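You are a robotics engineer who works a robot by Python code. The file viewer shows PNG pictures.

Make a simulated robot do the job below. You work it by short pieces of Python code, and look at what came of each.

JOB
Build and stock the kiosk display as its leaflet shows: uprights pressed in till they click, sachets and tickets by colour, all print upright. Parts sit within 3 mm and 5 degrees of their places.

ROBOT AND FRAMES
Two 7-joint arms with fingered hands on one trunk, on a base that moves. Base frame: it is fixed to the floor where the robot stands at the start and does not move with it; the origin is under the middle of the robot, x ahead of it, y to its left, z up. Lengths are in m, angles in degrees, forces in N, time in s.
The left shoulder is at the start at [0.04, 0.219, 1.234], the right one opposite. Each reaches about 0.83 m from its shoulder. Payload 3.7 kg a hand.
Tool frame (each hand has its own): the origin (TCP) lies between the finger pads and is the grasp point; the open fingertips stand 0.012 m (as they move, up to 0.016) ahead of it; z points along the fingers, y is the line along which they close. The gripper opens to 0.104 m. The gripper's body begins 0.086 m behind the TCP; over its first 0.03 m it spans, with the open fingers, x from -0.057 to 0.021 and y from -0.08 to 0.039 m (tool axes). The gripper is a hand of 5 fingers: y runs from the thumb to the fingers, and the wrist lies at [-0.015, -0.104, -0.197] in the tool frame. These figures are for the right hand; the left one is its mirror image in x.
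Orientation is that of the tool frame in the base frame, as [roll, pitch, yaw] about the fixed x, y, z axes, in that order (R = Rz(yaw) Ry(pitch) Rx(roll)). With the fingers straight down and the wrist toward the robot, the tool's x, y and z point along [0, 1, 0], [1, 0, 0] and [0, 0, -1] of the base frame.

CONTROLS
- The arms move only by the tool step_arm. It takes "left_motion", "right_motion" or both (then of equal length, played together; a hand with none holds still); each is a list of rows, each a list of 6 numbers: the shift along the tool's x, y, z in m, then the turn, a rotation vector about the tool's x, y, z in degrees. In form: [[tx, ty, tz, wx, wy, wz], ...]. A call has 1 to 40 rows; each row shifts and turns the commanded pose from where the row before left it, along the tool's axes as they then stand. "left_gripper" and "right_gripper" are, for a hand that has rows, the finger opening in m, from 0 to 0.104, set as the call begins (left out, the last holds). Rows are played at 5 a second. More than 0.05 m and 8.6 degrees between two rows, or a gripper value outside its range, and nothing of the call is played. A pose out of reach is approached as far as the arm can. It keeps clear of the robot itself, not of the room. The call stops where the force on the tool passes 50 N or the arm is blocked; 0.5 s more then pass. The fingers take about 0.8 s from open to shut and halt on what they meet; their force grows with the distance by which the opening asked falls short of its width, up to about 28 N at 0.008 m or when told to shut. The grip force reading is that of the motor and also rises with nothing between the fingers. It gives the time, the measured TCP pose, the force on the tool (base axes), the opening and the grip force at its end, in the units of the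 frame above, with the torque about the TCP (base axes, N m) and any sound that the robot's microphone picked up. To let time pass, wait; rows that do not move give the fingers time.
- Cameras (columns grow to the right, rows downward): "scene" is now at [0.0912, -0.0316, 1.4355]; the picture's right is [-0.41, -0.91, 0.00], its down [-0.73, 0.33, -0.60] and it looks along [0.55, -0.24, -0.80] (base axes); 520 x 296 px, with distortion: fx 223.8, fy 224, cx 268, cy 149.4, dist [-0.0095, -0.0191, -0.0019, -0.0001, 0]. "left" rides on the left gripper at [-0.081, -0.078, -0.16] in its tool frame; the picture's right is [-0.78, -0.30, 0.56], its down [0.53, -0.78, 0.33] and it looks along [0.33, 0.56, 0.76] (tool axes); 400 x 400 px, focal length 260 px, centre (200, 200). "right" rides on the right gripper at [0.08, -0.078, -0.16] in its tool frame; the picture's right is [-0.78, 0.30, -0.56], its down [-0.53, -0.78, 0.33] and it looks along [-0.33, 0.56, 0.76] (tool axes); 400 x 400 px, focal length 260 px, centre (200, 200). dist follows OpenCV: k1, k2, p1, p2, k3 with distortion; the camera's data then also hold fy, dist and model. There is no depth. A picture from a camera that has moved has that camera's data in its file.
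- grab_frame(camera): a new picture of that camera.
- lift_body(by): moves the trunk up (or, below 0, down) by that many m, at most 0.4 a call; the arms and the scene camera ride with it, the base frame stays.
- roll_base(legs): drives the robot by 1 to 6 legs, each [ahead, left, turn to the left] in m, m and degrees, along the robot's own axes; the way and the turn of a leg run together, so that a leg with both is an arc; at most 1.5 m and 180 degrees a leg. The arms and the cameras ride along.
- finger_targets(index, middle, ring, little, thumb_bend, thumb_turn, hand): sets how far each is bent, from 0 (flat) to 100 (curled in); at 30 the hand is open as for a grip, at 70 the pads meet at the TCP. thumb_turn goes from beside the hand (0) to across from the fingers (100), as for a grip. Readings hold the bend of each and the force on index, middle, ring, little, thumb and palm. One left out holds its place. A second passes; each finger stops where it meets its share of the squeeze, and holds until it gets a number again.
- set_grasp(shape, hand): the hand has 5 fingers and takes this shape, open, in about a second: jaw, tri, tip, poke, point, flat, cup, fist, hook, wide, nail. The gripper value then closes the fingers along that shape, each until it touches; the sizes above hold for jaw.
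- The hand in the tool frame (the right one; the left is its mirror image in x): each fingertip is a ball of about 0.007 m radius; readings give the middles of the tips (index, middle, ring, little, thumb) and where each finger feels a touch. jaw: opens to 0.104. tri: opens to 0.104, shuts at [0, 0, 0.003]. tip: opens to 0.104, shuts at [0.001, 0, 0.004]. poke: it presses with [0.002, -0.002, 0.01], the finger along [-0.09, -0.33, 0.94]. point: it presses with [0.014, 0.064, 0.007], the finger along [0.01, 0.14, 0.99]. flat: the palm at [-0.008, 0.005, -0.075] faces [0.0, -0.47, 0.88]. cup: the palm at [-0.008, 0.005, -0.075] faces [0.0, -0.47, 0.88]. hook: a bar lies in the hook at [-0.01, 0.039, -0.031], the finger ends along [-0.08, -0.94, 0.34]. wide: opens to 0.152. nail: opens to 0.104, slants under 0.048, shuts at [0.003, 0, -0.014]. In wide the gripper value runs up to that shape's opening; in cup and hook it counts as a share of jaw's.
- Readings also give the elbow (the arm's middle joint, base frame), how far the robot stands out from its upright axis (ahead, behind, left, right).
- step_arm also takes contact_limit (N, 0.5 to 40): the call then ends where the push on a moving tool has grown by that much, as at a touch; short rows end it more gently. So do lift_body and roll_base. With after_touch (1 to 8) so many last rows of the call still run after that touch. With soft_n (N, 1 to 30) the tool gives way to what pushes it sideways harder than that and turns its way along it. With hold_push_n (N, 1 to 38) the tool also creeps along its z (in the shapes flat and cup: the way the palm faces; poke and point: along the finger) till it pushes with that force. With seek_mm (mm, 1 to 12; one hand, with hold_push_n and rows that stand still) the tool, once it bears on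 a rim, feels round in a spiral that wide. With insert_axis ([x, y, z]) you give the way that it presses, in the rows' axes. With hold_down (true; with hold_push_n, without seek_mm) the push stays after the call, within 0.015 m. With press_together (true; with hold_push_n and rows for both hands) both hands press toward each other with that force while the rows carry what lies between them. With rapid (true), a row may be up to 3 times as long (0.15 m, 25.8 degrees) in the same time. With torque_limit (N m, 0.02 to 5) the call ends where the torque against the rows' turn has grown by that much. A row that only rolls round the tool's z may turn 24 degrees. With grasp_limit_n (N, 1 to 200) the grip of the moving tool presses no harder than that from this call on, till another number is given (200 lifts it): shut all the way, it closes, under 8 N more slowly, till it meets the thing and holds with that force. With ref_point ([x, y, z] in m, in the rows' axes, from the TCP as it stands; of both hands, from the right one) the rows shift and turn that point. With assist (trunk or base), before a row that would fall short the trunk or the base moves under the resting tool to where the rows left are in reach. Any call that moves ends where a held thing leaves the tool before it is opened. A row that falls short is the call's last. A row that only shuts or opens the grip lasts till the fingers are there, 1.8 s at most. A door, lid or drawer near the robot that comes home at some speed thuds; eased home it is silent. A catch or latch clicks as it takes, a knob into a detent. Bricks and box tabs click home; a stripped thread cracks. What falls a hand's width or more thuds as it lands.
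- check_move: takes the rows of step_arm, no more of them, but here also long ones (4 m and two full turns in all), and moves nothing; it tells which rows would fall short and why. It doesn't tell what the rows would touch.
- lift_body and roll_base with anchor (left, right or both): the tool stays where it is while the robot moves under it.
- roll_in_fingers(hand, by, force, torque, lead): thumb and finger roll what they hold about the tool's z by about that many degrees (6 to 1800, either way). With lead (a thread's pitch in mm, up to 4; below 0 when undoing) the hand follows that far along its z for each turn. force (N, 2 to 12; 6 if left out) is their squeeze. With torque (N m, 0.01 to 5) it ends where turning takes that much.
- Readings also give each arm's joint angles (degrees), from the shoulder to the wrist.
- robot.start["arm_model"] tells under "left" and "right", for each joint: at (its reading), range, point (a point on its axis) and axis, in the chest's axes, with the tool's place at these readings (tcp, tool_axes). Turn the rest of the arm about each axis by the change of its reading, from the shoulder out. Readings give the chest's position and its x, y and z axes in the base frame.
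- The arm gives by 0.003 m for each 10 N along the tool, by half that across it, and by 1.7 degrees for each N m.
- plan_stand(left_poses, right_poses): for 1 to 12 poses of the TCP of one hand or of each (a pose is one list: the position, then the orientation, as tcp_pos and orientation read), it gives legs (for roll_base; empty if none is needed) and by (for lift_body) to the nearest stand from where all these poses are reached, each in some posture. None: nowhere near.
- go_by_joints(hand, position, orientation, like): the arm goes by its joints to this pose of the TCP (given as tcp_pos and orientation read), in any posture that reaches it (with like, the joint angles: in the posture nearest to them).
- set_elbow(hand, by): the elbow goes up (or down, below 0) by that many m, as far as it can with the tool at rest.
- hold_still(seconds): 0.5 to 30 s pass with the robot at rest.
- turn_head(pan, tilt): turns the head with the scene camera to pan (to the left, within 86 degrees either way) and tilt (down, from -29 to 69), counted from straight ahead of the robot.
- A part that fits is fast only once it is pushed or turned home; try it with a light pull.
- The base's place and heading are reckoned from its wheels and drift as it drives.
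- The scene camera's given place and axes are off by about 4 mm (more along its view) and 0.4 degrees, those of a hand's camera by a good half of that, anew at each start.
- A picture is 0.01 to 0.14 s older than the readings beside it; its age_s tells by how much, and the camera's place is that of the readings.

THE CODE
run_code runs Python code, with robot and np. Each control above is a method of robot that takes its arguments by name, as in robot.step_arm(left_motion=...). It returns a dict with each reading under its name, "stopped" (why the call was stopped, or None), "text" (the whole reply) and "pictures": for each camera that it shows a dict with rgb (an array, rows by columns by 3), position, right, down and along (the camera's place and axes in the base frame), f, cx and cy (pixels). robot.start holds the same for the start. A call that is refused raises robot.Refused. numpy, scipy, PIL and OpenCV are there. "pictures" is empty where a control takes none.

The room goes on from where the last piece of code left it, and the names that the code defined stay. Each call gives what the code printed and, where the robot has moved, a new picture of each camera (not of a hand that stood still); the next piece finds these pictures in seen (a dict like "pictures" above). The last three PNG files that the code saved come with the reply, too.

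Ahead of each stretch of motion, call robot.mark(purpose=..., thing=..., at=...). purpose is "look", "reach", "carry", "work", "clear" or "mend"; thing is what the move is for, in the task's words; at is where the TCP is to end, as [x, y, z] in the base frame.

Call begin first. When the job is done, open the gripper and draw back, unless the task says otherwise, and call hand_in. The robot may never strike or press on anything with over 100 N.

Request:
begin()

```text
The code runs in /workdir/runs/start0.
time_s: 0.0
left_tcp_pos: [0.5314, -0.017, 0.9901]
left_orientation: [-179.9, 0.0, 90.0]
left_contact_force: [0.4, 0.0, 0.4]
left_ft_torque: [-0.01, 0.0, 0.01]
left_width: 0.1035
left_grip_force: 0.1
left_shape: jaw
left_bend: [30.0, 30.0, 30.0, 30.0, 30.0, 97.0]
left_finger forces: [0.0, 0.0, 0.0, 0.0, 0.1, 0.1]
left_fingertips: [[-0.0066, 0.0581, 0.0034], [0.0109, 0.059, 0.0035], [0.0282, 0.0606, 0.0], [0.0428, 0.0567, -0.0182], [-0.0001, -0.0592, 0.0016]]
left_joint angles: [77.5, 14.6, -83.0, 93.8, -138.0, 86.4, -102.3]
left_elbow: [0.3456, 0.2797, 1.1658]
right_tcp_pos: [0.3135, -0.3451, 0.961]
right_orientation: [-179.8, 0.0, 90.0]
right_contact_force: [0.5, 0.6, 0.0]
right_ft_torque: [-0.05, 0.01, -0.01]
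right_width: 0.1035
right_grip_force: 0.1
right_shape: jaw
right_bend: [30.0, 30.0, 30.0, 30.0, 30.0, 97.0]
right_finger forces: [0.0, 0.0, 0.0, 0.0, 0.0, 0.1]
right_fingertips: [[0.0065, 0.0583, 0.003], [-0.0107, 0.0585, 0.0037], [-0.0283, 0.0584, 0.0002], [-0.0423, 0.0571, -0.0189], [-0.0002, -0.0586, 0.0025]]
right_joint angles: [2.3, 5.5, 38.5, 143.4, 27.3, -114.9, -18.8]
right_elbow: [0.069, -0.2645, 0.9225]
trunk travel left (down, up): [-0.471, 0.0]
robot x, y, heading: [-0.0032, 0.0009, 0.0]
stands out: [0.608, 0.288, 0.339, 0.407]
chest position: [0.0029, -0.0012, 1.2339]
chest axes: [[1.0, 0.0, -0.002], [0.0, 1.0, 0.0009], [0.002, -0.0009, 1.0]]
head pan, tilt: [-24.0, 53.1]
at 0 s; pictures: scene, right, left
```

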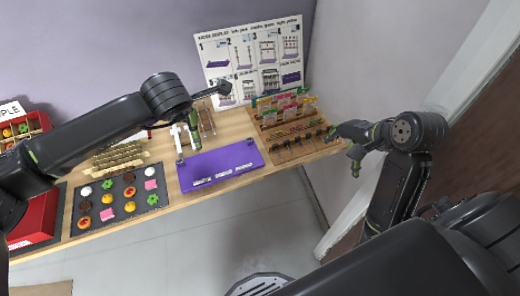

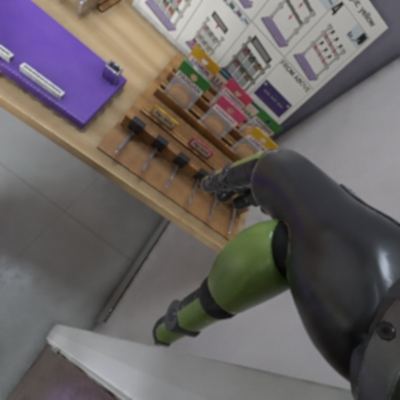

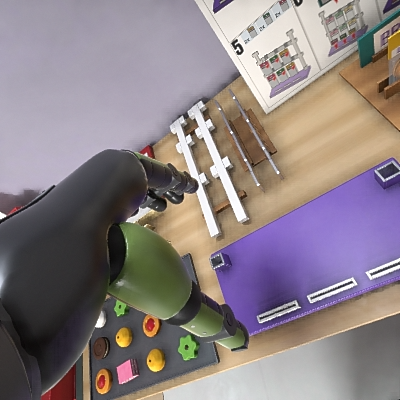

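```python
from PIL import Image
import cv2, json, os
print(robot.start.keys())
for k,v in robot.start['pictures'].items():
    print(k, {a:b for a,b in v.items() if a!='rgb'})
print(robot.start['arm_model'])
def up(p,name,s=3,box=None):
    im=Image.fromarray(p['rgb'] if isinstance(p,dict) else p)
    if box: im=im.crop(box)
    im=im.resize((int(im.width*s),int(im.height*s)),Image.LANCZOS); im.save(name)
P=robot.start['pictures']
up(P['scene'],'s.png',6,(150,0,370,210))
up(P['right'],'r.png',3)
up(P['left'],'l.png',3)
```

```text
dict_keys(['stopped', 'text', 'time_s', 'left_tcp_pos', 'left_orientation', 'left_contact_force', 'left_ft_torque', 'left_width', 'left_grip_force', 'left_shape', 'left_bend', 'left_finger forces', 'left_fingertips', 'left_joint angles', 'left_elbow', 'right_tcp_pos', 'right_orientation', 'right_contact_force', 'right_ft_torque', 'right_width', 'right_grip_force', 'right_shape', 'right_bend', 'right_finger forces', 'right_fingertips', 'right_joint angles', 'right_elbow', 'trunk travel left (down, up)', 'robot x, y, heading', 'stands out', 'chest position', 'chest axes', 'head pan, tilt', 'pictures', 'arm_model'])
scene {'position': array([ 0.0912, -0.0316,  1.4355]), 'right': array([-0.406 , -0.9139,  0.    ]), 'down': array([-0.7321,  0.3253, -0.5985]), 'along': array([ 0.547 , -0.243 , -0.8011]), 'f': 223.8, 'cx': 268.0, 'cy': 149.4, 'fy': 224.0, 'dist': array([-0.0095, -0.0191, -0.0019, -0.0001,  0.    ]), 'model': 'radial', 'age_s': 0.041}
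right {'position': array([ 0.2383, -0.2628,  1.1219]), 'right': array([ 0.2962, -0.777 ,  0.5554]), 'down': array([-0.7786, -0.5332, -0.3307]), 'along': array([ 0.5531, -0.3346, -0.763 ]), 'f': 260.2, 'cx': 200.0, 'cy': 200.0, 'age_s': 0.023}
left {'position': array([ 0.4538, -0.0978,  1.1488]), 'right': array([-0.2959, -0.7754, -0.5579]), 'down': array([-0.7776,  0.5347, -0.3307]), 'along': array([ 0.5548,  0.3359, -0.7612]), 'f': 260.2, 'cx': 200.0, 'cy': 200.0, 'age_s': 0.033}
{'left': {'at': [77.51, 14.65, -83.02, 93.81, -138.04, 86.39, -102.31], 'range': [[-66.0, 170.0], [-23.0, 147.0], [-147.0, 147.0], [2.0, 144.0], [-164.0, 164.0], [-115.0, 115.0], [-172.0, 172.0]], 'point': [[0.0375, 0.1517, 0.0005], [0.0375, 0.2202, 0.0005], [0.1275, 0.2443, -0.0193], [0.3427, 0.2812, -0.0641], [0.3814, 0.1936, -0.0607], [0.4228, -0.0005, -0.0449], [0.456, -0.0005, -0.0887]], 'axis': [[0.0, -1.0, 0.0009], [0.2143, 0.0009, 0.9768], [-0.945, -0.2527, 0.2076], [-0.1827, -0.1184, -0.976], [-0.2078, 0.9749, -0.0794], [0.7784, 0.214, 0.5902], [-0.6043, 0.0007, 0.7968]], 'slides': [False, False, False, False, False, False, False], 'tcp': [0.5279, -0.0157, -0.2418], 'tool_axes': [[-0.0002, 1.0, -0.001], [1.0, 0.0002, 0.0031], [0.0031, -0.001, -1.0]]}, 'right': {'at': [2.32, 5.47, 38.47, 143.45, 27.27, -114.87, -18.8], 'range': [[-66.0, 170.0], [-23.0, 147.0], [-147.0, 147.0], [2.0, 144.0], [-164.0, 164.0], [-115.0, 115.0], [-172.0, 172.0]], 'point': [[0.0375, -0.1495, 0.0008], [0.0375, -0.2181, 0.0009], [0.0416, -0.2272, -0.0938], [0.0666, -0.2609, -0.3127], [0.1199, -0.2993, -0.243], [0.2056, -0.3574, -0.0729], [0.2388, -0.3574, -0.1168]], 'axis': [[0.0, -1.0, 0.0009], [-0.9991, 0.0, -0.0425], [0.0423, -0.0961, -0.9945], [-0.6248, -0.7793, 0.0488], [0.4303, -0.2915, 0.8543], [-0.2568,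 -0.9468, -0.1938], [0.6042, -0.0007, -0.7969]], 'slides': [False, False, False, False, False, False, False], 'tcp': [0.3106, -0.3426, -0.2699], 'tool_axes': [[-0.0001, 1.0, -0.001], [1.0, 0.0001, 0.0029], [0.0029, -0.001, -1.0]]}}
at 0 s; pictures: s.png, r.png, l.png
```

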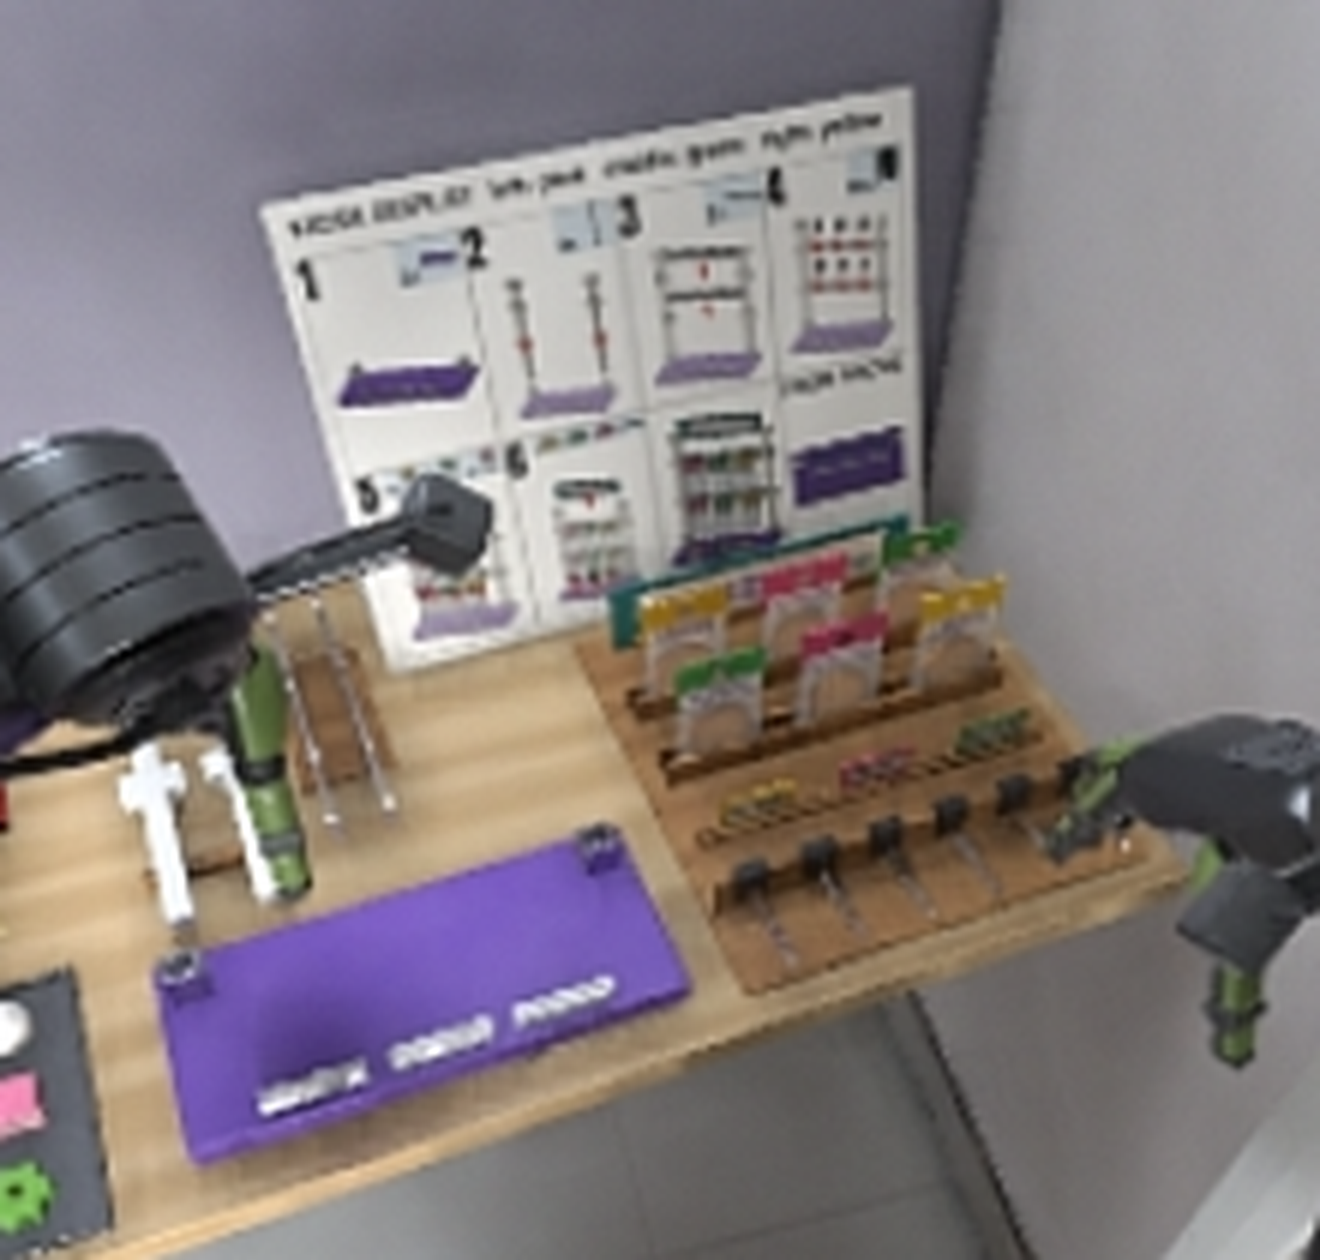

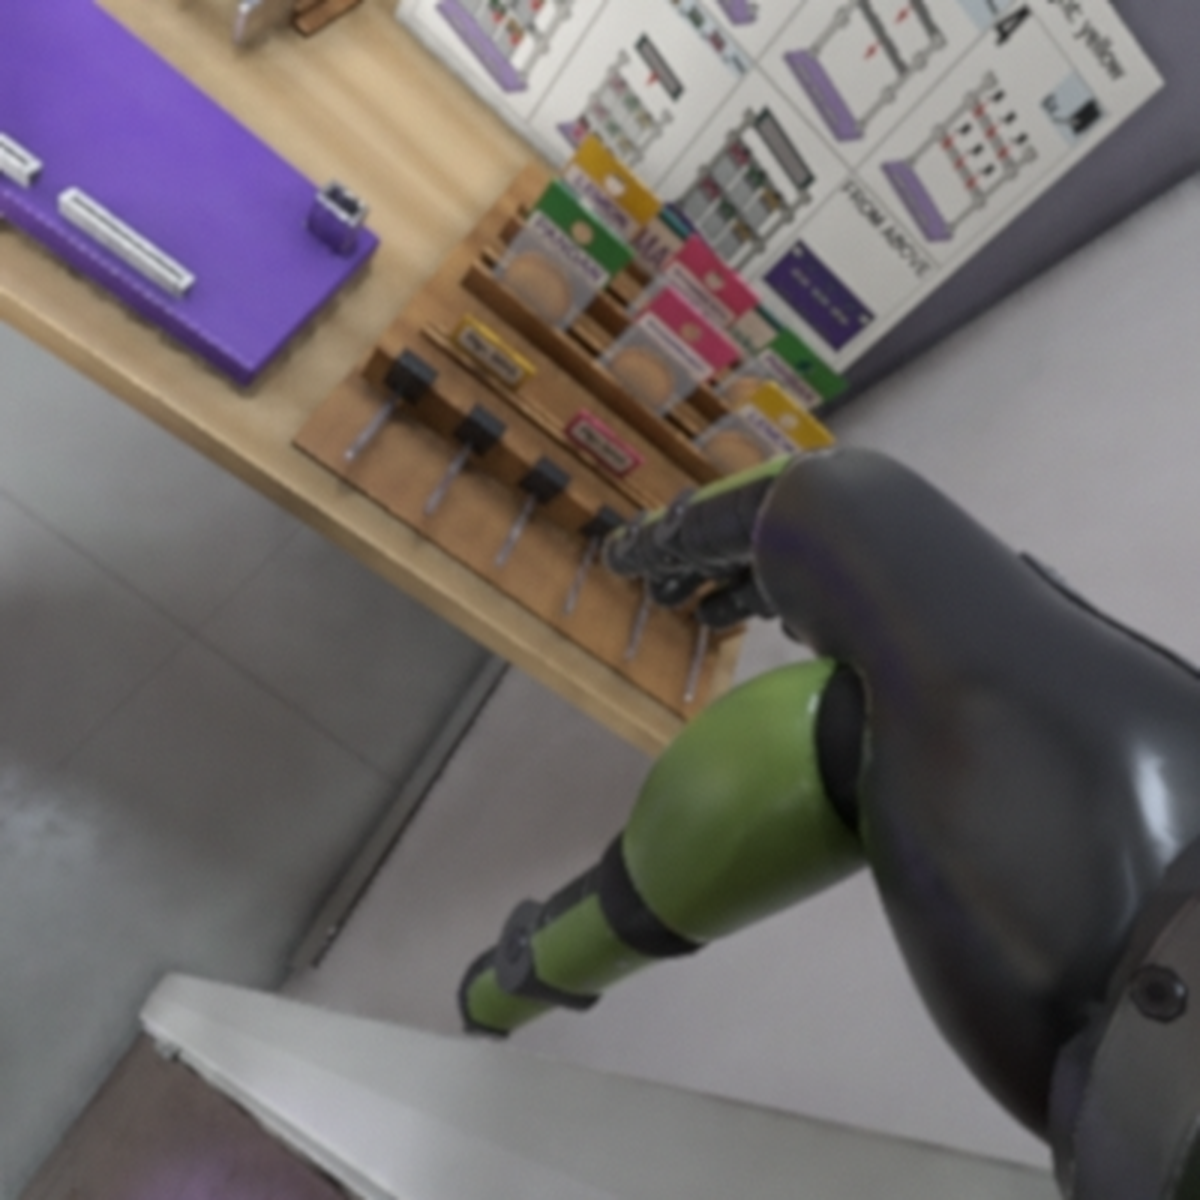

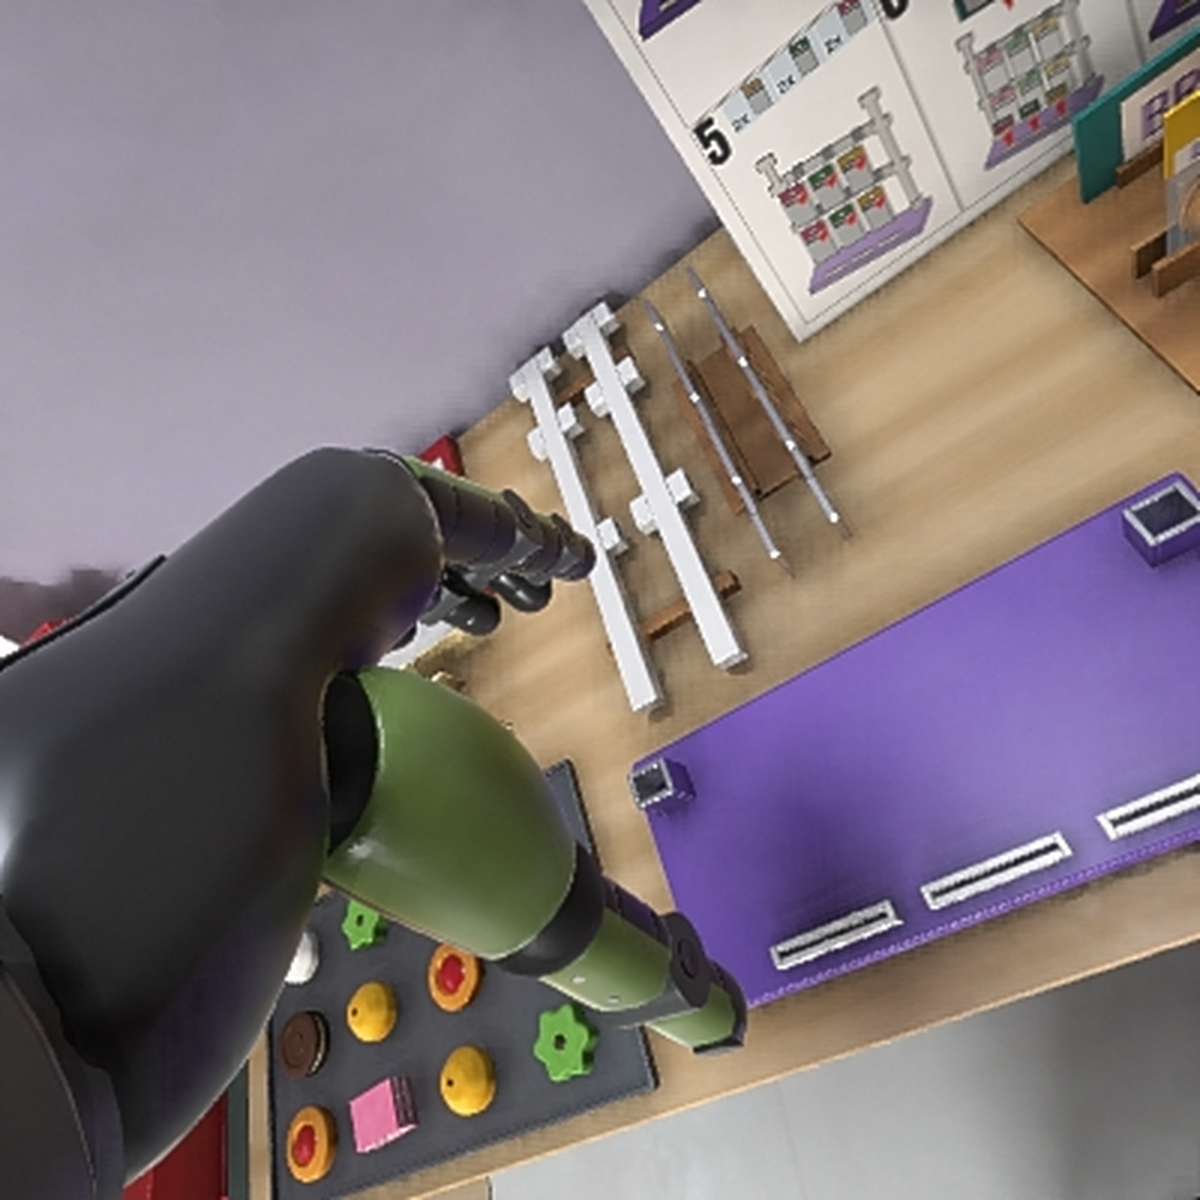

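```python
from scipy.spatial.transform import Rotation as Rot
from PIL import ImageDraw
np.set_printoptions(precision=4,suppress=True,linewidth=160)
def camR(p): return np.array([p['right'],p['down'],p['along']],float)
def proj(p,X):
    X=np.asarray(X,float); sh=X.shape[:-1]; X=X.reshape(-1,3)
    c=(X-p['position'])@camR(p).T
    x=c[:,0]/c[:,2]; y=c[:,1]/c[:,2]
    if 'dist' in p:
        k1,k2,p1,p2,k3=p['dist']; r2=x*x+y*y
        k=1+k1*r2+k2*r2**2+k3*r2**3
        x,y=x*k+2*p1*x*y+p2*(r2+2*x*x), y*k+p1*(r2+2*y*y)+2*p2*x*y
    return np.stack([p['f']*x+p['cx'],p.get('fy',p['f'])*y+p['cy']],-1).reshape(sh+(2,))
def ray(p,uv):
    x=(uv[0]-p['cx'])/p['f']; y=(uv[1]-p['cy'])/p.get('fy',p['f'])
    if 'dist' in p:
        k1,k2,p1,p2,k3=p['dist']; x0,y0=x,y
        for i in range(10):
            r2=x*x+y*y;k=1+k1*r2+k2*r2**2+k3*r2**3
            x,y=(x0-(2*p1*x*y+p2*(r2+2*x*x)))/k,(y0-(p1*(r2+2*y*y)+2*p2*x*y))/k
    d=camR(p).T@np.array([x,y,1.]); return d/np.linalg.norm(d)
def onplane(p,uv,z,ax=2):
    d=ray(p,uv); t=(z-p['position'][ax])/d[ax]; return p['position']+t*d
def tri(obs):
    A=np.zeros((3,3));b=np.zeros(3)
    for p,uv in obs:
        d=ray(p,uv);M=np.eye(3)-np.outer(d,d);A+=M;b+=M@p['position']
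    X=np.linalg.solve(A,b)
    return X,[np.round(proj(p,X)-np.array(uv),2) for p,uv in obs]
def rect(p,O,U,V,w,h,res=0.0005):
    O=np.array(O,float);U=np.array(U,float);V=np.array(V,float)
    a=(np.arange(int(w/res))+.5)*res;b=(np.arange(int(h/res))+.5)*res
    X=O+a[None,:,None]*U+b[:,None,None]*V
    uv=proj(p,X).astype(np.float32)
    return cv2.remap(p['rgb'],uv[...,0]-0.5,uv[...,1]-0.5,cv2.INTER_CUBIC)
def zoom(p,box,s,name=None,pts=None,step=10,lines=None):
    x0,y0,x1,y1=box
    im=Image.fromarray(p['rgb']).crop(box).resize(((x1-x0)*s,(y1-y0)*s),Image.BICUBIC)
    d=ImageDraw.Draw(im)
    for x in range((x0//step+1)*step,x1,step):
        d.line([( (x-x0)*s,0),((x-x0)*s,8)],fill='yellow'); d.text(((x-x0)*s+2,8),str(x),fill='yellow')
    for y in range((y0//step+1)*step,y1,step):
        d.line([(0,(y-y0)*s),(8,(y-y0)*s)],fill='yellow'); d.text((10,(y-y0)*s-5),str(y),fill='yellow')
    if pts is not None:
        for X in pts:
            u,v=proj(p,X); u=(u-x0)*s; v=(v-y0)*s
            d.ellipse([u-2,v-2,u+2,v+2],outline='red')
    if lines is not None:
        for A,B in lines:
            a=proj(p,A);b=proj(p,B)
            d.line([((a[0]-x0)*s,(a[1]-y0)*s),((b[0]-x0)*s,(b[1]-y0)*s)],fill='red')
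    if name: im.save(name)
    return im
S0,R0,L0=P['scene'],P['right'],P['left']
s=lambda x,y:(150+x/6,y/6)
t=lambda x,y:(x/3,y/3)
print('right socket',tri([(S0,s(598,843)),(R0,t(342,202)),(L0,t(1165,510))]))
print('left socket',tri([(S0,s(181,968)),(L0,t(652,782))]))
print('leaflet bl',tri([(S0,s(392,672)),(R0,t(398,14)),(L0,t(803,340))]))
print('leaflet tr',tri([(S0,s(912,88)),(R0,t(1165,82))]))
print('base fr',tri([(S0,s(690,985)),(R0,t(250,372))]))
print('tray fl',tri([(S0,s(752,992)),(R0,t(295,440))]))
print('tray bl',tri([(S0,s(572,648)),(R0,t(533,165)),(L0,t(1018,217))]))
print('hook1',tri([(S0,s(750,872)),(R0,t(412,372))]))
print('rod end',tri([(S0,s(389,803)),(L0,t(834,518))]))
print('upr end',tri([(S0,s(178,920)),(L0,t(648,702))]))
```

```text
right socket (array([ 0.586 , -0.1826,  0.8042]), [array([ 1.02, -0.33]), array([-0.63, -0.27]), array([-2.92,  1.06])])
left socket (array([0.5971, 0.068 , 0.8001]), [array([0.89, 0.43]), array([-2.04, -0.54])])
leaflet bl (array([ 0.8202, -0.1154,  0.7605]), [array([1.52, 0.75]), array([-0.5 , -0.27]), array([-3.35, -0.89])])
leaflet tr (array([ 0.9109, -0.5454,  1.0469]), [array([ 0.46, -0.25]), array([-0.95, -0.3 ])])
base fr (array([ 0.4902, -0.1974,  0.768 ]), [array([0.05, 0.33]), array([ 0.63, -0.52])])
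tray fl (array([ 0.4767, -0.2317,  0.7588]), [array([0.03, 0.17]), array([ 0.34, -0.28])])
tray bl (array([ 0.7962, -0.2435,  0.7584]), [array([1.5 , 0.25]), array([-0.87, -0.71]), array([-3.1 , -0.01])])
hook1 (array([ 0.542 , -0.26  ,  0.7819]), [array([-0.03,  0.5 ]), array([ 1.  , -0.59])])
rod end (array([ 0.6695, -0.0757,  0.8002]), [array([1.1 , 0.14]), array([-2.77,  0.4 ])])
upr end (array([0.6516, 0.066 , 0.7749]), [array([1.2 , 0.65]), array([-2.65, -0.73])])
at 0 s; pictures: none, as the robot has not moved
```

```python
A=np.array([0.8202,-0.1154,0.7605]); 
tl=onplane(S0,s(261,205),0.9109,0); print(tl)
O=np.array([0.9109,-0.105,1.055]); V=np.array([0.82-0.9109,0,0.7605-1.0469]); V/=np.linalg.norm(V)
ims=[rect(p,O,[0,-1,0],V,0.46,0.32,0.0007) for p in (S0,R0,L0)]
Image.fromarray(np.vstack([np.hstack(ims[:2]),np.hstack([ims[2],ims[2]*0])])).save('a.png')
ims=[rect(p,[0.95,0.2,0.775],[0,-1,0],[-1,0,0],0.8,0.52,0.001) for p in (S0,R0,L0)]
Image.fromarray(np.vstack(ims)).save('b.png')
```

```text
[ 0.9109 -0.113   1.0549]
at 0 s; pictures: a.png, b.png
```

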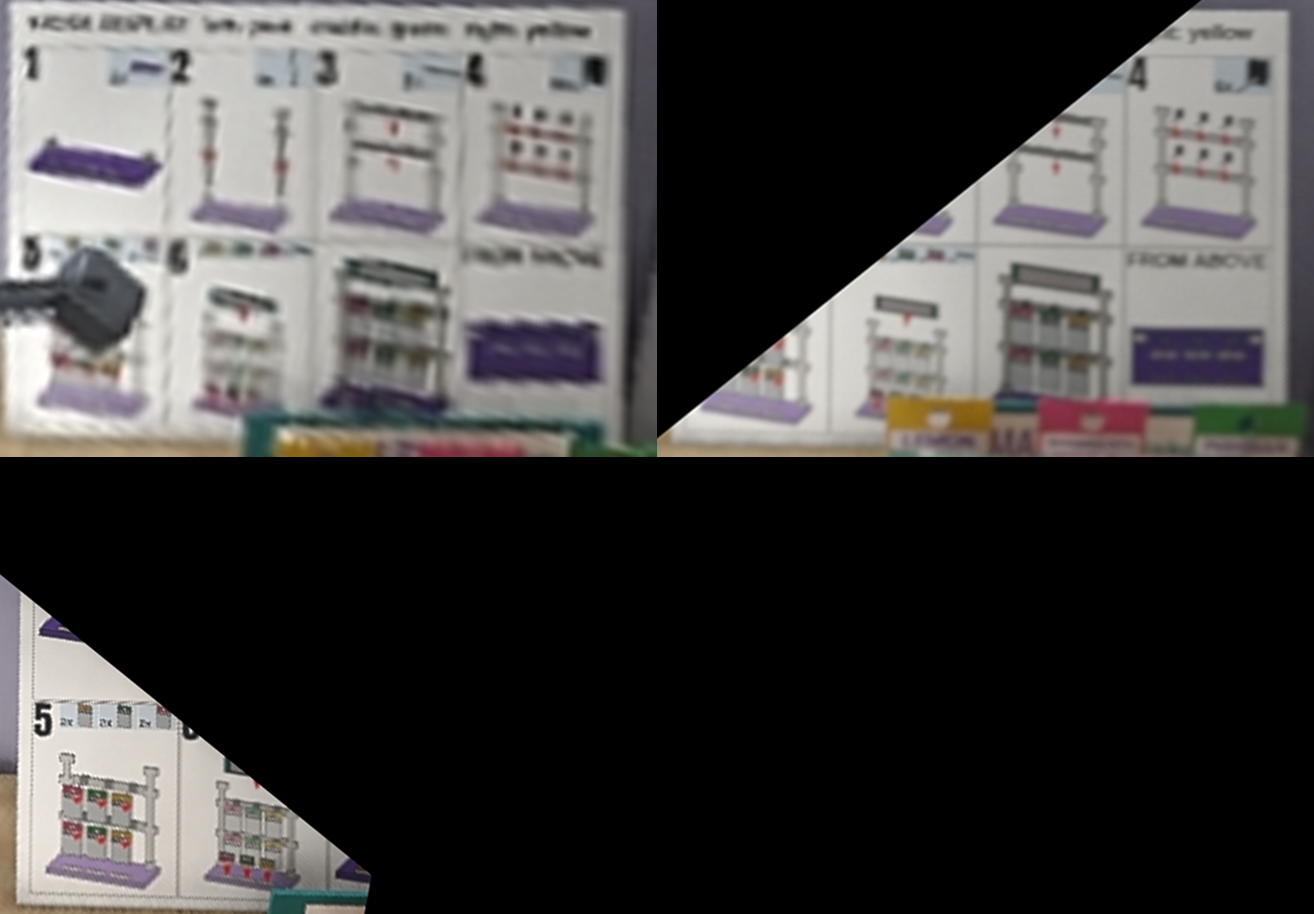

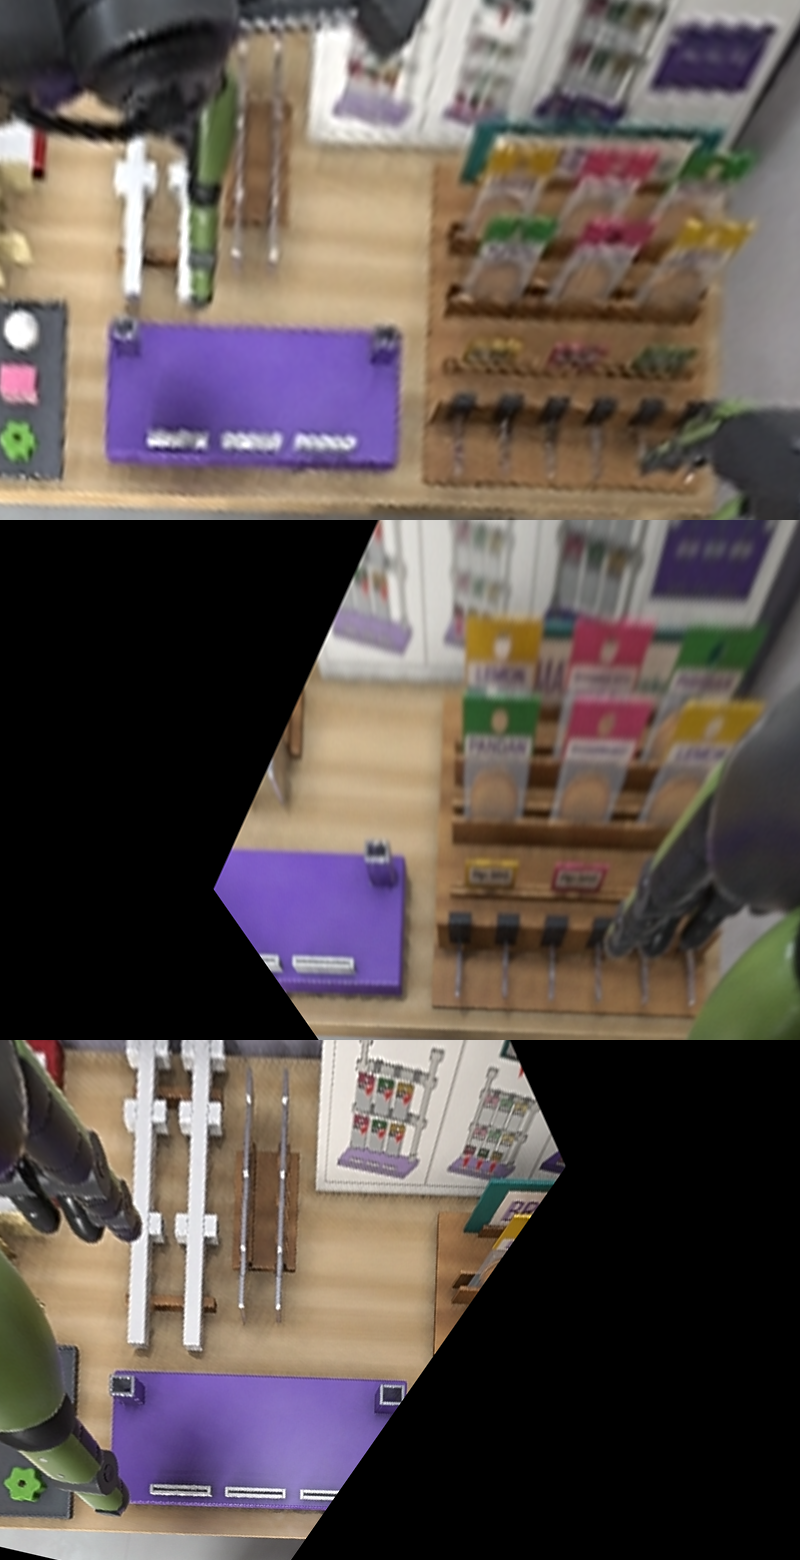

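```python
zoom(L0,(160,80,300,250),8,'a.png')
zoom(L0,(220,0,400,130),7,'b.png')
zoom(R0,(90,30,290,240),6,'c.png')
```

```text
at 0 s; pictures: a.png, b.png, c.png
```

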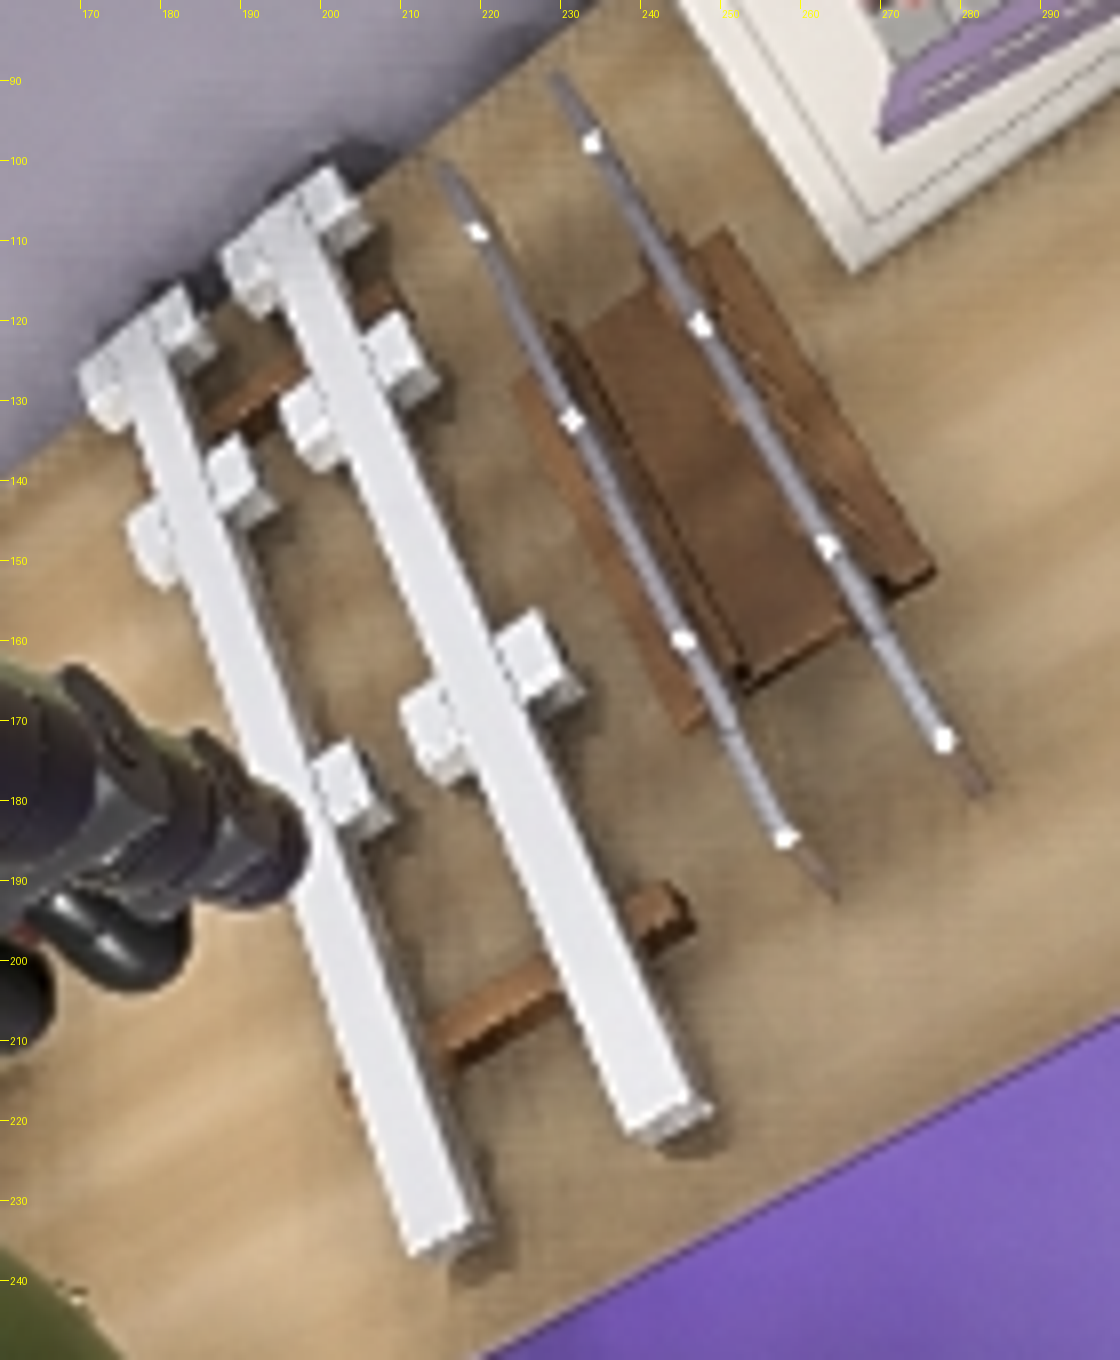

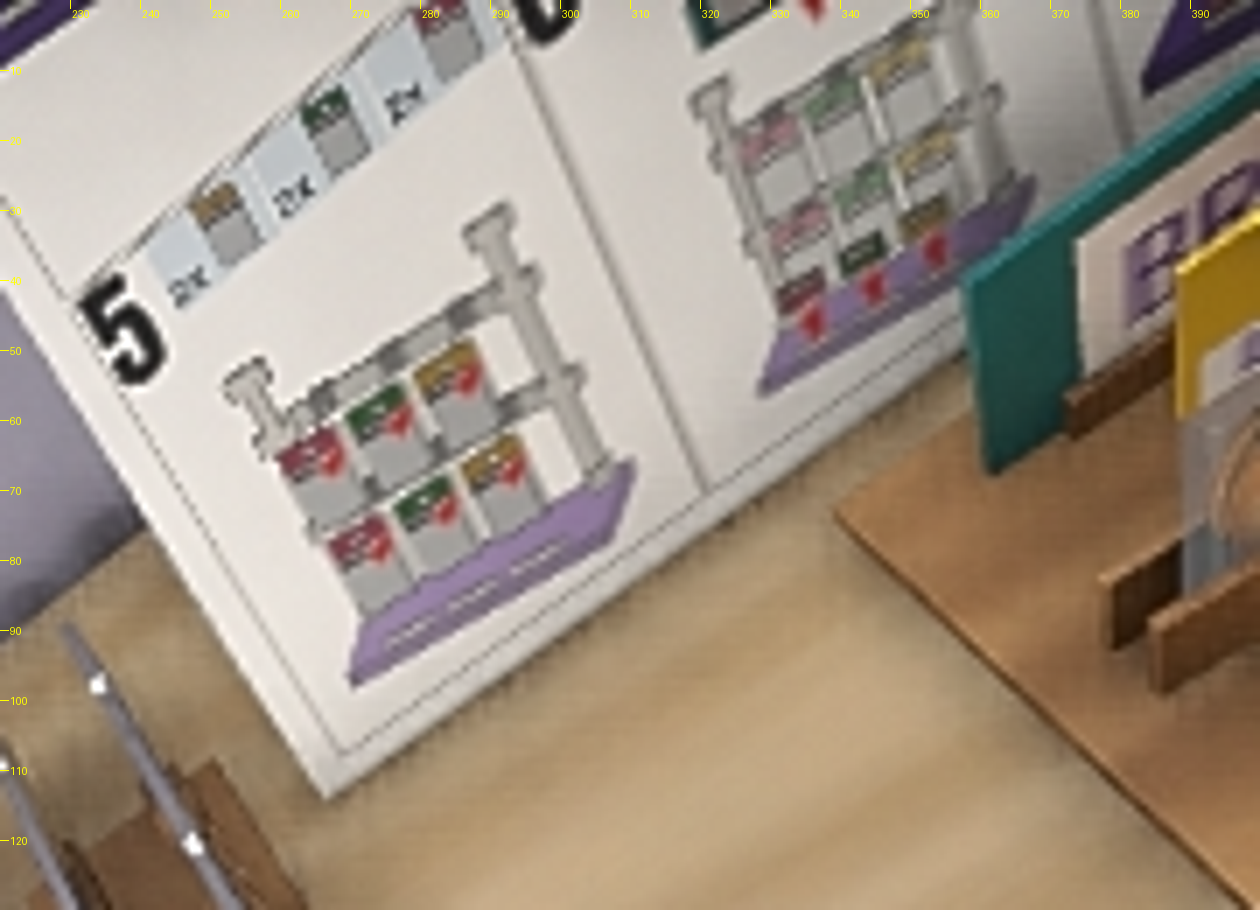

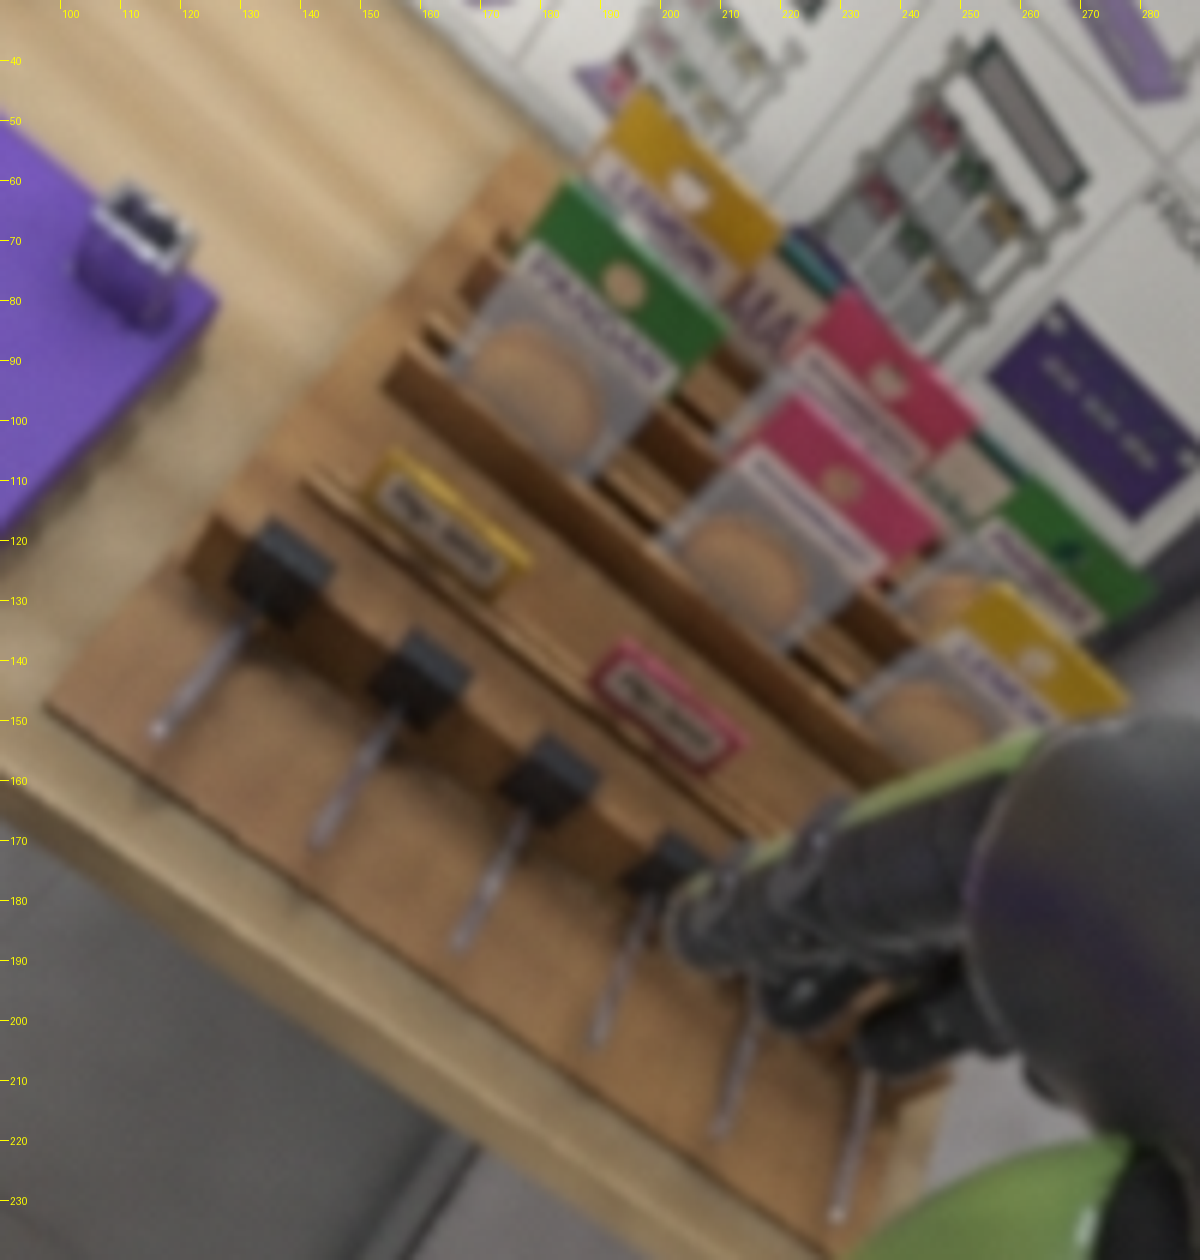

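```python
up(S0,'a.png',3)
for uv in [(302,166),(328,228),(315,255),(322,263)]: print(uv,onplane(S0,uv,0))
for uv in [(505,660),(320,965),(175,975),(140,1015)]: print(uv,onplane(R0,t(*uv),0))
print('table corner',onplane(S0,s(1185,872),0.755), onplane(S0,s(1010,640),0.755))
print('wall/table',onplane(L0,(200,100),0.755),onplane(L0,(240,76),0.755),onplane(L0,(160,136),0.755))
z=lambda x,y:(160+x/8,80+y/8)
for n,pts,h in [('u2',[(620,1120),(692,1090),(272,222),(310,205)],0.778),('u1',[(408,1248),(470,1218),(118,345),(150,330)],0.778),
    ('cups2',[(400,710),(432,765),(530,610),(562,668),(278,400),(302,445),(398,312),(422,355),(222,258),(325,165)],0.778),
    ('bar1',[(438,165),(477,232),(572,420),(683,638),(786,838),(838,897)],0.80),('bar2',[(553,75),(591,143),(700,323),(826,545),(944,740),(987,795)],0.80)]:
    print(n); 
    for p_ in pts: print('  ',onplane(L0,z(*p_),h))
```

```text
(302, 166) [ 0.8229 -0.639   0.    ]
(328, 228) [ 0.3458 -0.5624  0.    ]
(315, 255) [ 0.2416 -0.4042  0.    ]
(322, 263) [ 0.1871 -0.419   0.    ]
(505, 660) [ 0.8375 -0.6311  0.    ]
(320, 965) [ 0.3215 -0.5694  0.    ]
(175, 975) [ 0.2546 -0.4165  0.    ]
(140, 1015) [ 0.2069 -0.4047  0.    ]
table corner [ 0.4491 -0.5258  0.755 ] [ 0.6808 -0.5374  0.755 ]
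wall/table [ 0.9839 -0.0168  0.755 ] [ 0.9564 -0.1196  0.755 ] [0.9785 0.1167 0.755 ]
u2
   [0.6473 0.0156 0.778 ]
   [ 0.6445 -0.0008  0.778 ]
   [ 0.9458 -0.0013  0.778 ]
   [ 0.9406 -0.0132  0.778 ]
u1
   [0.6479 0.0706 0.778 ]
   [0.6462 0.0546 0.778 ]
   [0.9487 0.0563 0.778 ]
   [0.9443 0.0452 0.778 ]
cups2
   [0.7716 0.0229 0.778 ]
   [0.7522 0.0213 0.778 ]
   [ 0.7729 -0.0161  0.778 ]
   [ 0.7532 -0.0166  0.778 ]
   [0.8857 0.0187 0.778 ]
   [0.8659 0.0178 0.778 ]
   [ 0.8828 -0.0211  0.778 ]
   [ 0.8642 -0.0215  0.778 ]
   [0.9481 0.0164 0.778 ]
   [ 0.9498 -0.0221  0.778 ]
bar1
   [ 0.8908 -0.0519  0.8   ]
   [ 0.8619 -0.0519  0.8   ]
   [ 0.7922 -0.0493  0.8   ]
   [ 0.7232 -0.0468  0.8   ]
   [ 0.6688 -0.0451  0.8   ]
   [ 0.6516 -0.0481  0.8   ]
bar2
   [ 0.889  -0.0867  0.8   ]
   [ 0.8608 -0.0854  0.8   ]
   [ 0.792  -0.0837  0.8   ]
   [ 0.7216 -0.0807  0.8   ]
   [ 0.6678 -0.0795  0.8   ]
   [ 0.6529 -0.0806  0.8   ]
at 0 s; pictures: a.png
```

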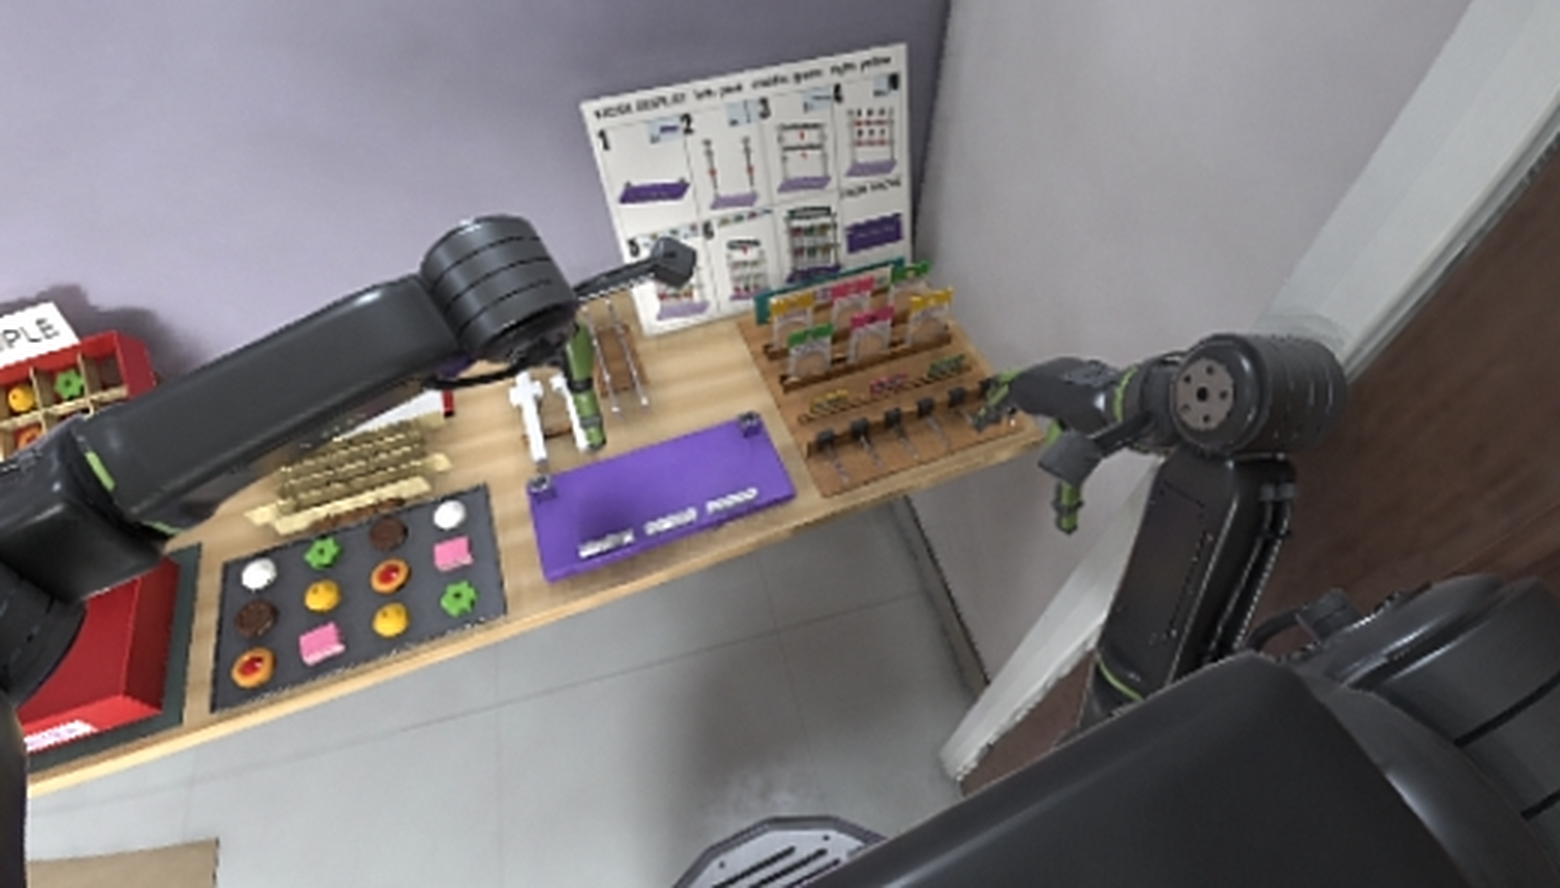

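```python
def plane(p,a,b):
    n=np.cross(ray(p,a),ray(p,b)); n/=np.linalg.norm(n); return n,n@p['position']
def line2(pl1,pl2,zs,ax=2):
    out=[]
    for zz in zs:
        e=np.zeros(3);e[ax]=1
        out.append(np.linalg.solve(np.array([pl1[0],pl2[0],e]),[pl1[1],pl2[1],zz]))
    return np.array(out)
print(line2(plane(S0,t(942,755),t(1470,0)),plane(R0,t(178,975),t(1050,1168)),[0,0.4,0.8,1.0,1.2]))
print(line2(plane(S0,t(962,790),t(1560,150)),plane(R0,t(160,1045),t(370,1195)),[0,0.4,0.8,1.0,1.2]))
print('corner',line2(plane(S0,t(915,280),t(950,0)),plane(R0,t(830,420),t(1200,172)),[0.8,1.0,1.2]))
for zz in (0.8,1.0): print(onplane(S0,t(930,150),zz))
```

```text
[[ 0.2515 -0.3885  0.    ]
 [ 0.2539 -0.396   0.4   ]
 [ 0.2563 -0.4035  0.8   ]
 [ 0.2576 -0.4072  1.    ]
 [ 0.2588 -0.4109  1.2   ]]
[[ 0.1916 -0.4211  0.    ]
 [ 0.1942 -0.4264  0.4   ]
 [ 0.1968 -0.4317  0.8   ]
 [ 0.1982 -0.4343  1.    ]
 [ 0.1995 -0.437   1.2   ]]
corner [[ 0.9711 -0.6543  0.8   ]
 [ 0.9982 -0.6655  1.    ]
 [ 1.0253 -0.6767  1.2   ]]
[ 1.0358 -0.6955  0.8   ]
[ 0.7385 -0.4865  1.    ]
at 0 s; pictures: none, as the robot has not moved
```

```python
AM=robot.start['arm_model']
def hat(a): return np.array([[0,-a[2],a[1]],[a[2],0,-a[0]],[-a[1],a[0],0]])
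def rod(a,th):
    K=hat(a); return np.eye(3)+np.sin(th)*K+(1-np.cos(th))*K@K
def ortho(M):
    U,_,Vt=np.linalg.svd(M); return U@Vt
ARM={}
for h in ('left','right'):
    m=AM[h]; ax=np.array(m['axis']); ax/=np.linalg.norm(ax,axis=1)[:,None]
    ARM[h]=dict(q0=np.array(m['at']),rng=np.array(m['range']),pt=np.array(m['point']),ax=ax,tcp=np.array(m['tcp']),R=ortho(np.array(m['tool_axes']).T))
def fk(h,q):
    a=ARM[h]; R=np.eye(3); tt=np.zeros(3); pts=[];axs=[]
    for i in range(7):
        pts.append(R@a['pt'][i]+tt); axs.append(R@a['ax'][i])
        Ri=rod(a['ax'][i],np.radians(q[i]-a['q0'][i]))
        tt=R@(a['pt'][i]-Ri@a['pt'][i])+tt; R=R@Ri
    return R@a['tcp']+tt,R@a['R'],np.array(pts),np.array(axs)
def ik(h,p,R,q,it=60,pref=None):
    a=ARM[h]; q=np.array(q,float)
    for k in range(it):
        p1,R1,pts,axs=fk(h,q)
        e=np.r_[p-p1,0.3*Rot.from_matrix(R@R1.T).as_rotvec()]
        J=np.vstack([np.cross(axs,p1-pts).T,0.3*axs.T])
        Jp=J.T@np.linalg.inv(J@J.T+1e-4*np.eye(6))
        dq=Jp@e
        if pref is not None and k<it-10: dq+=(np.eye(7)-Jp@J)@np.radians(pref(q))
        n=np.abs(dq).max()
        if n>0.3: dq*=0.3/n
        q=np.clip(q+np.degrees(dq),a['rng'][:,0]+1,a['rng'][:,1]-1)
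        if pref is None and np.linalg.norm(e)<1e-4: break
    return q,np.linalg.norm(e)
for h in ARM:
    p,R,pts,axs=fk(h,np.zeros(7)); print(h,p,'\n',R,'\n',pts,'\n',axs)
r=robot.check_move(left_motion=[[0,0.1,0,0,0,0]]); print(r)
print(robot.plan_stand(left_poses=[[0.79,0.06,0.775,180,0,0],[0.595,0.068,0.92,180,-90,0]]))
```

```text
left [ 0.004   0.2044 -0.8301] 
 [[ 0.0001  0.7998 -0.6002]
 [ 1.     -0.0005 -0.0006]
 [-0.0008 -0.6002 -0.7998]] 
 [[ 0.0375  0.1517  0.0005]
 [ 0.0376  0.2202  0.0005]
 [ 0.0377  0.2201 -0.0948]
 [ 0.0581  0.2199 -0.3168]
 [ 0.0383  0.2198 -0.4105]
 [ 0.0388  0.2197 -0.6096]
 [ 0.0389  0.2196 -0.6646]] 
 [[ 0.     -1.      0.0009]
 [ 1.      0.      0.002 ]
 [-0.002   0.0009  1.    ]
 [-0.0001 -1.      0.0009]
 [-0.002   0.0008  1.    ]
 [-0.     -1.      0.0009]
 [-0.002   0.0008  1.    ]]
right [ 0.0039 -0.2038 -0.8296] 
 [[ 0.      0.7998 -0.6002]
 [ 1.     -0.0006 -0.0007]
 [-0.0009 -0.6002 -0.7998]] 
 [[ 0.0375 -0.1495  0.0008]
 [ 0.0375 -0.2181  0.0009]
 [ 0.0378 -0.2181 -0.0943]
 [ 0.0582 -0.2183 -0.3163]
 [ 0.0384 -0.2184 -0.41  ]
 [ 0.0388 -0.2186 -0.6091]
 [ 0.0389 -0.2186 -0.6642]] 
 [[ 0.     -1.      0.0009]
 [-1.      0.     -0.002 ]
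 [ 0.002  -0.0008 -1.    ]
 [-0.0001 -1.      0.0008]
 [ 0.0021 -0.0009 -1.    ]
 [-0.0001 -1.      0.0009]
 [ 0.0021 -0.0009 -1.    ]]
{'stopped': None, 'text': 'every row is in reach\nleft fingertips at the last pose, as now bent (base frame): [[0.689, -0.022, 0.987], [0.69, -0.005, 0.986], [0.691, 0.012, 0.99], [0.688, 0.027, 1.009], [0.572, -0.017, 0.988]]', 'every row is in reach': '', 'left fingertips at the last pose, as now bent (base frame)': [[0.689, -0.022, 0.987], [0.69, -0.005, 0.986], [0.691, 0.012, 0.99], [0.688, 0.027, 1.009], [0.572, -0.017, 0.988]], 'pictures': {}}
{'stopped': None, 'text': 'legs: [[0.375, 0.0, 0.0]]\nby: 0.0', 'legs': [[0.375, 0.0, 0.0]], 'by': 0.0, 'pictures': {}}
at 0 s; pictures: scene
```

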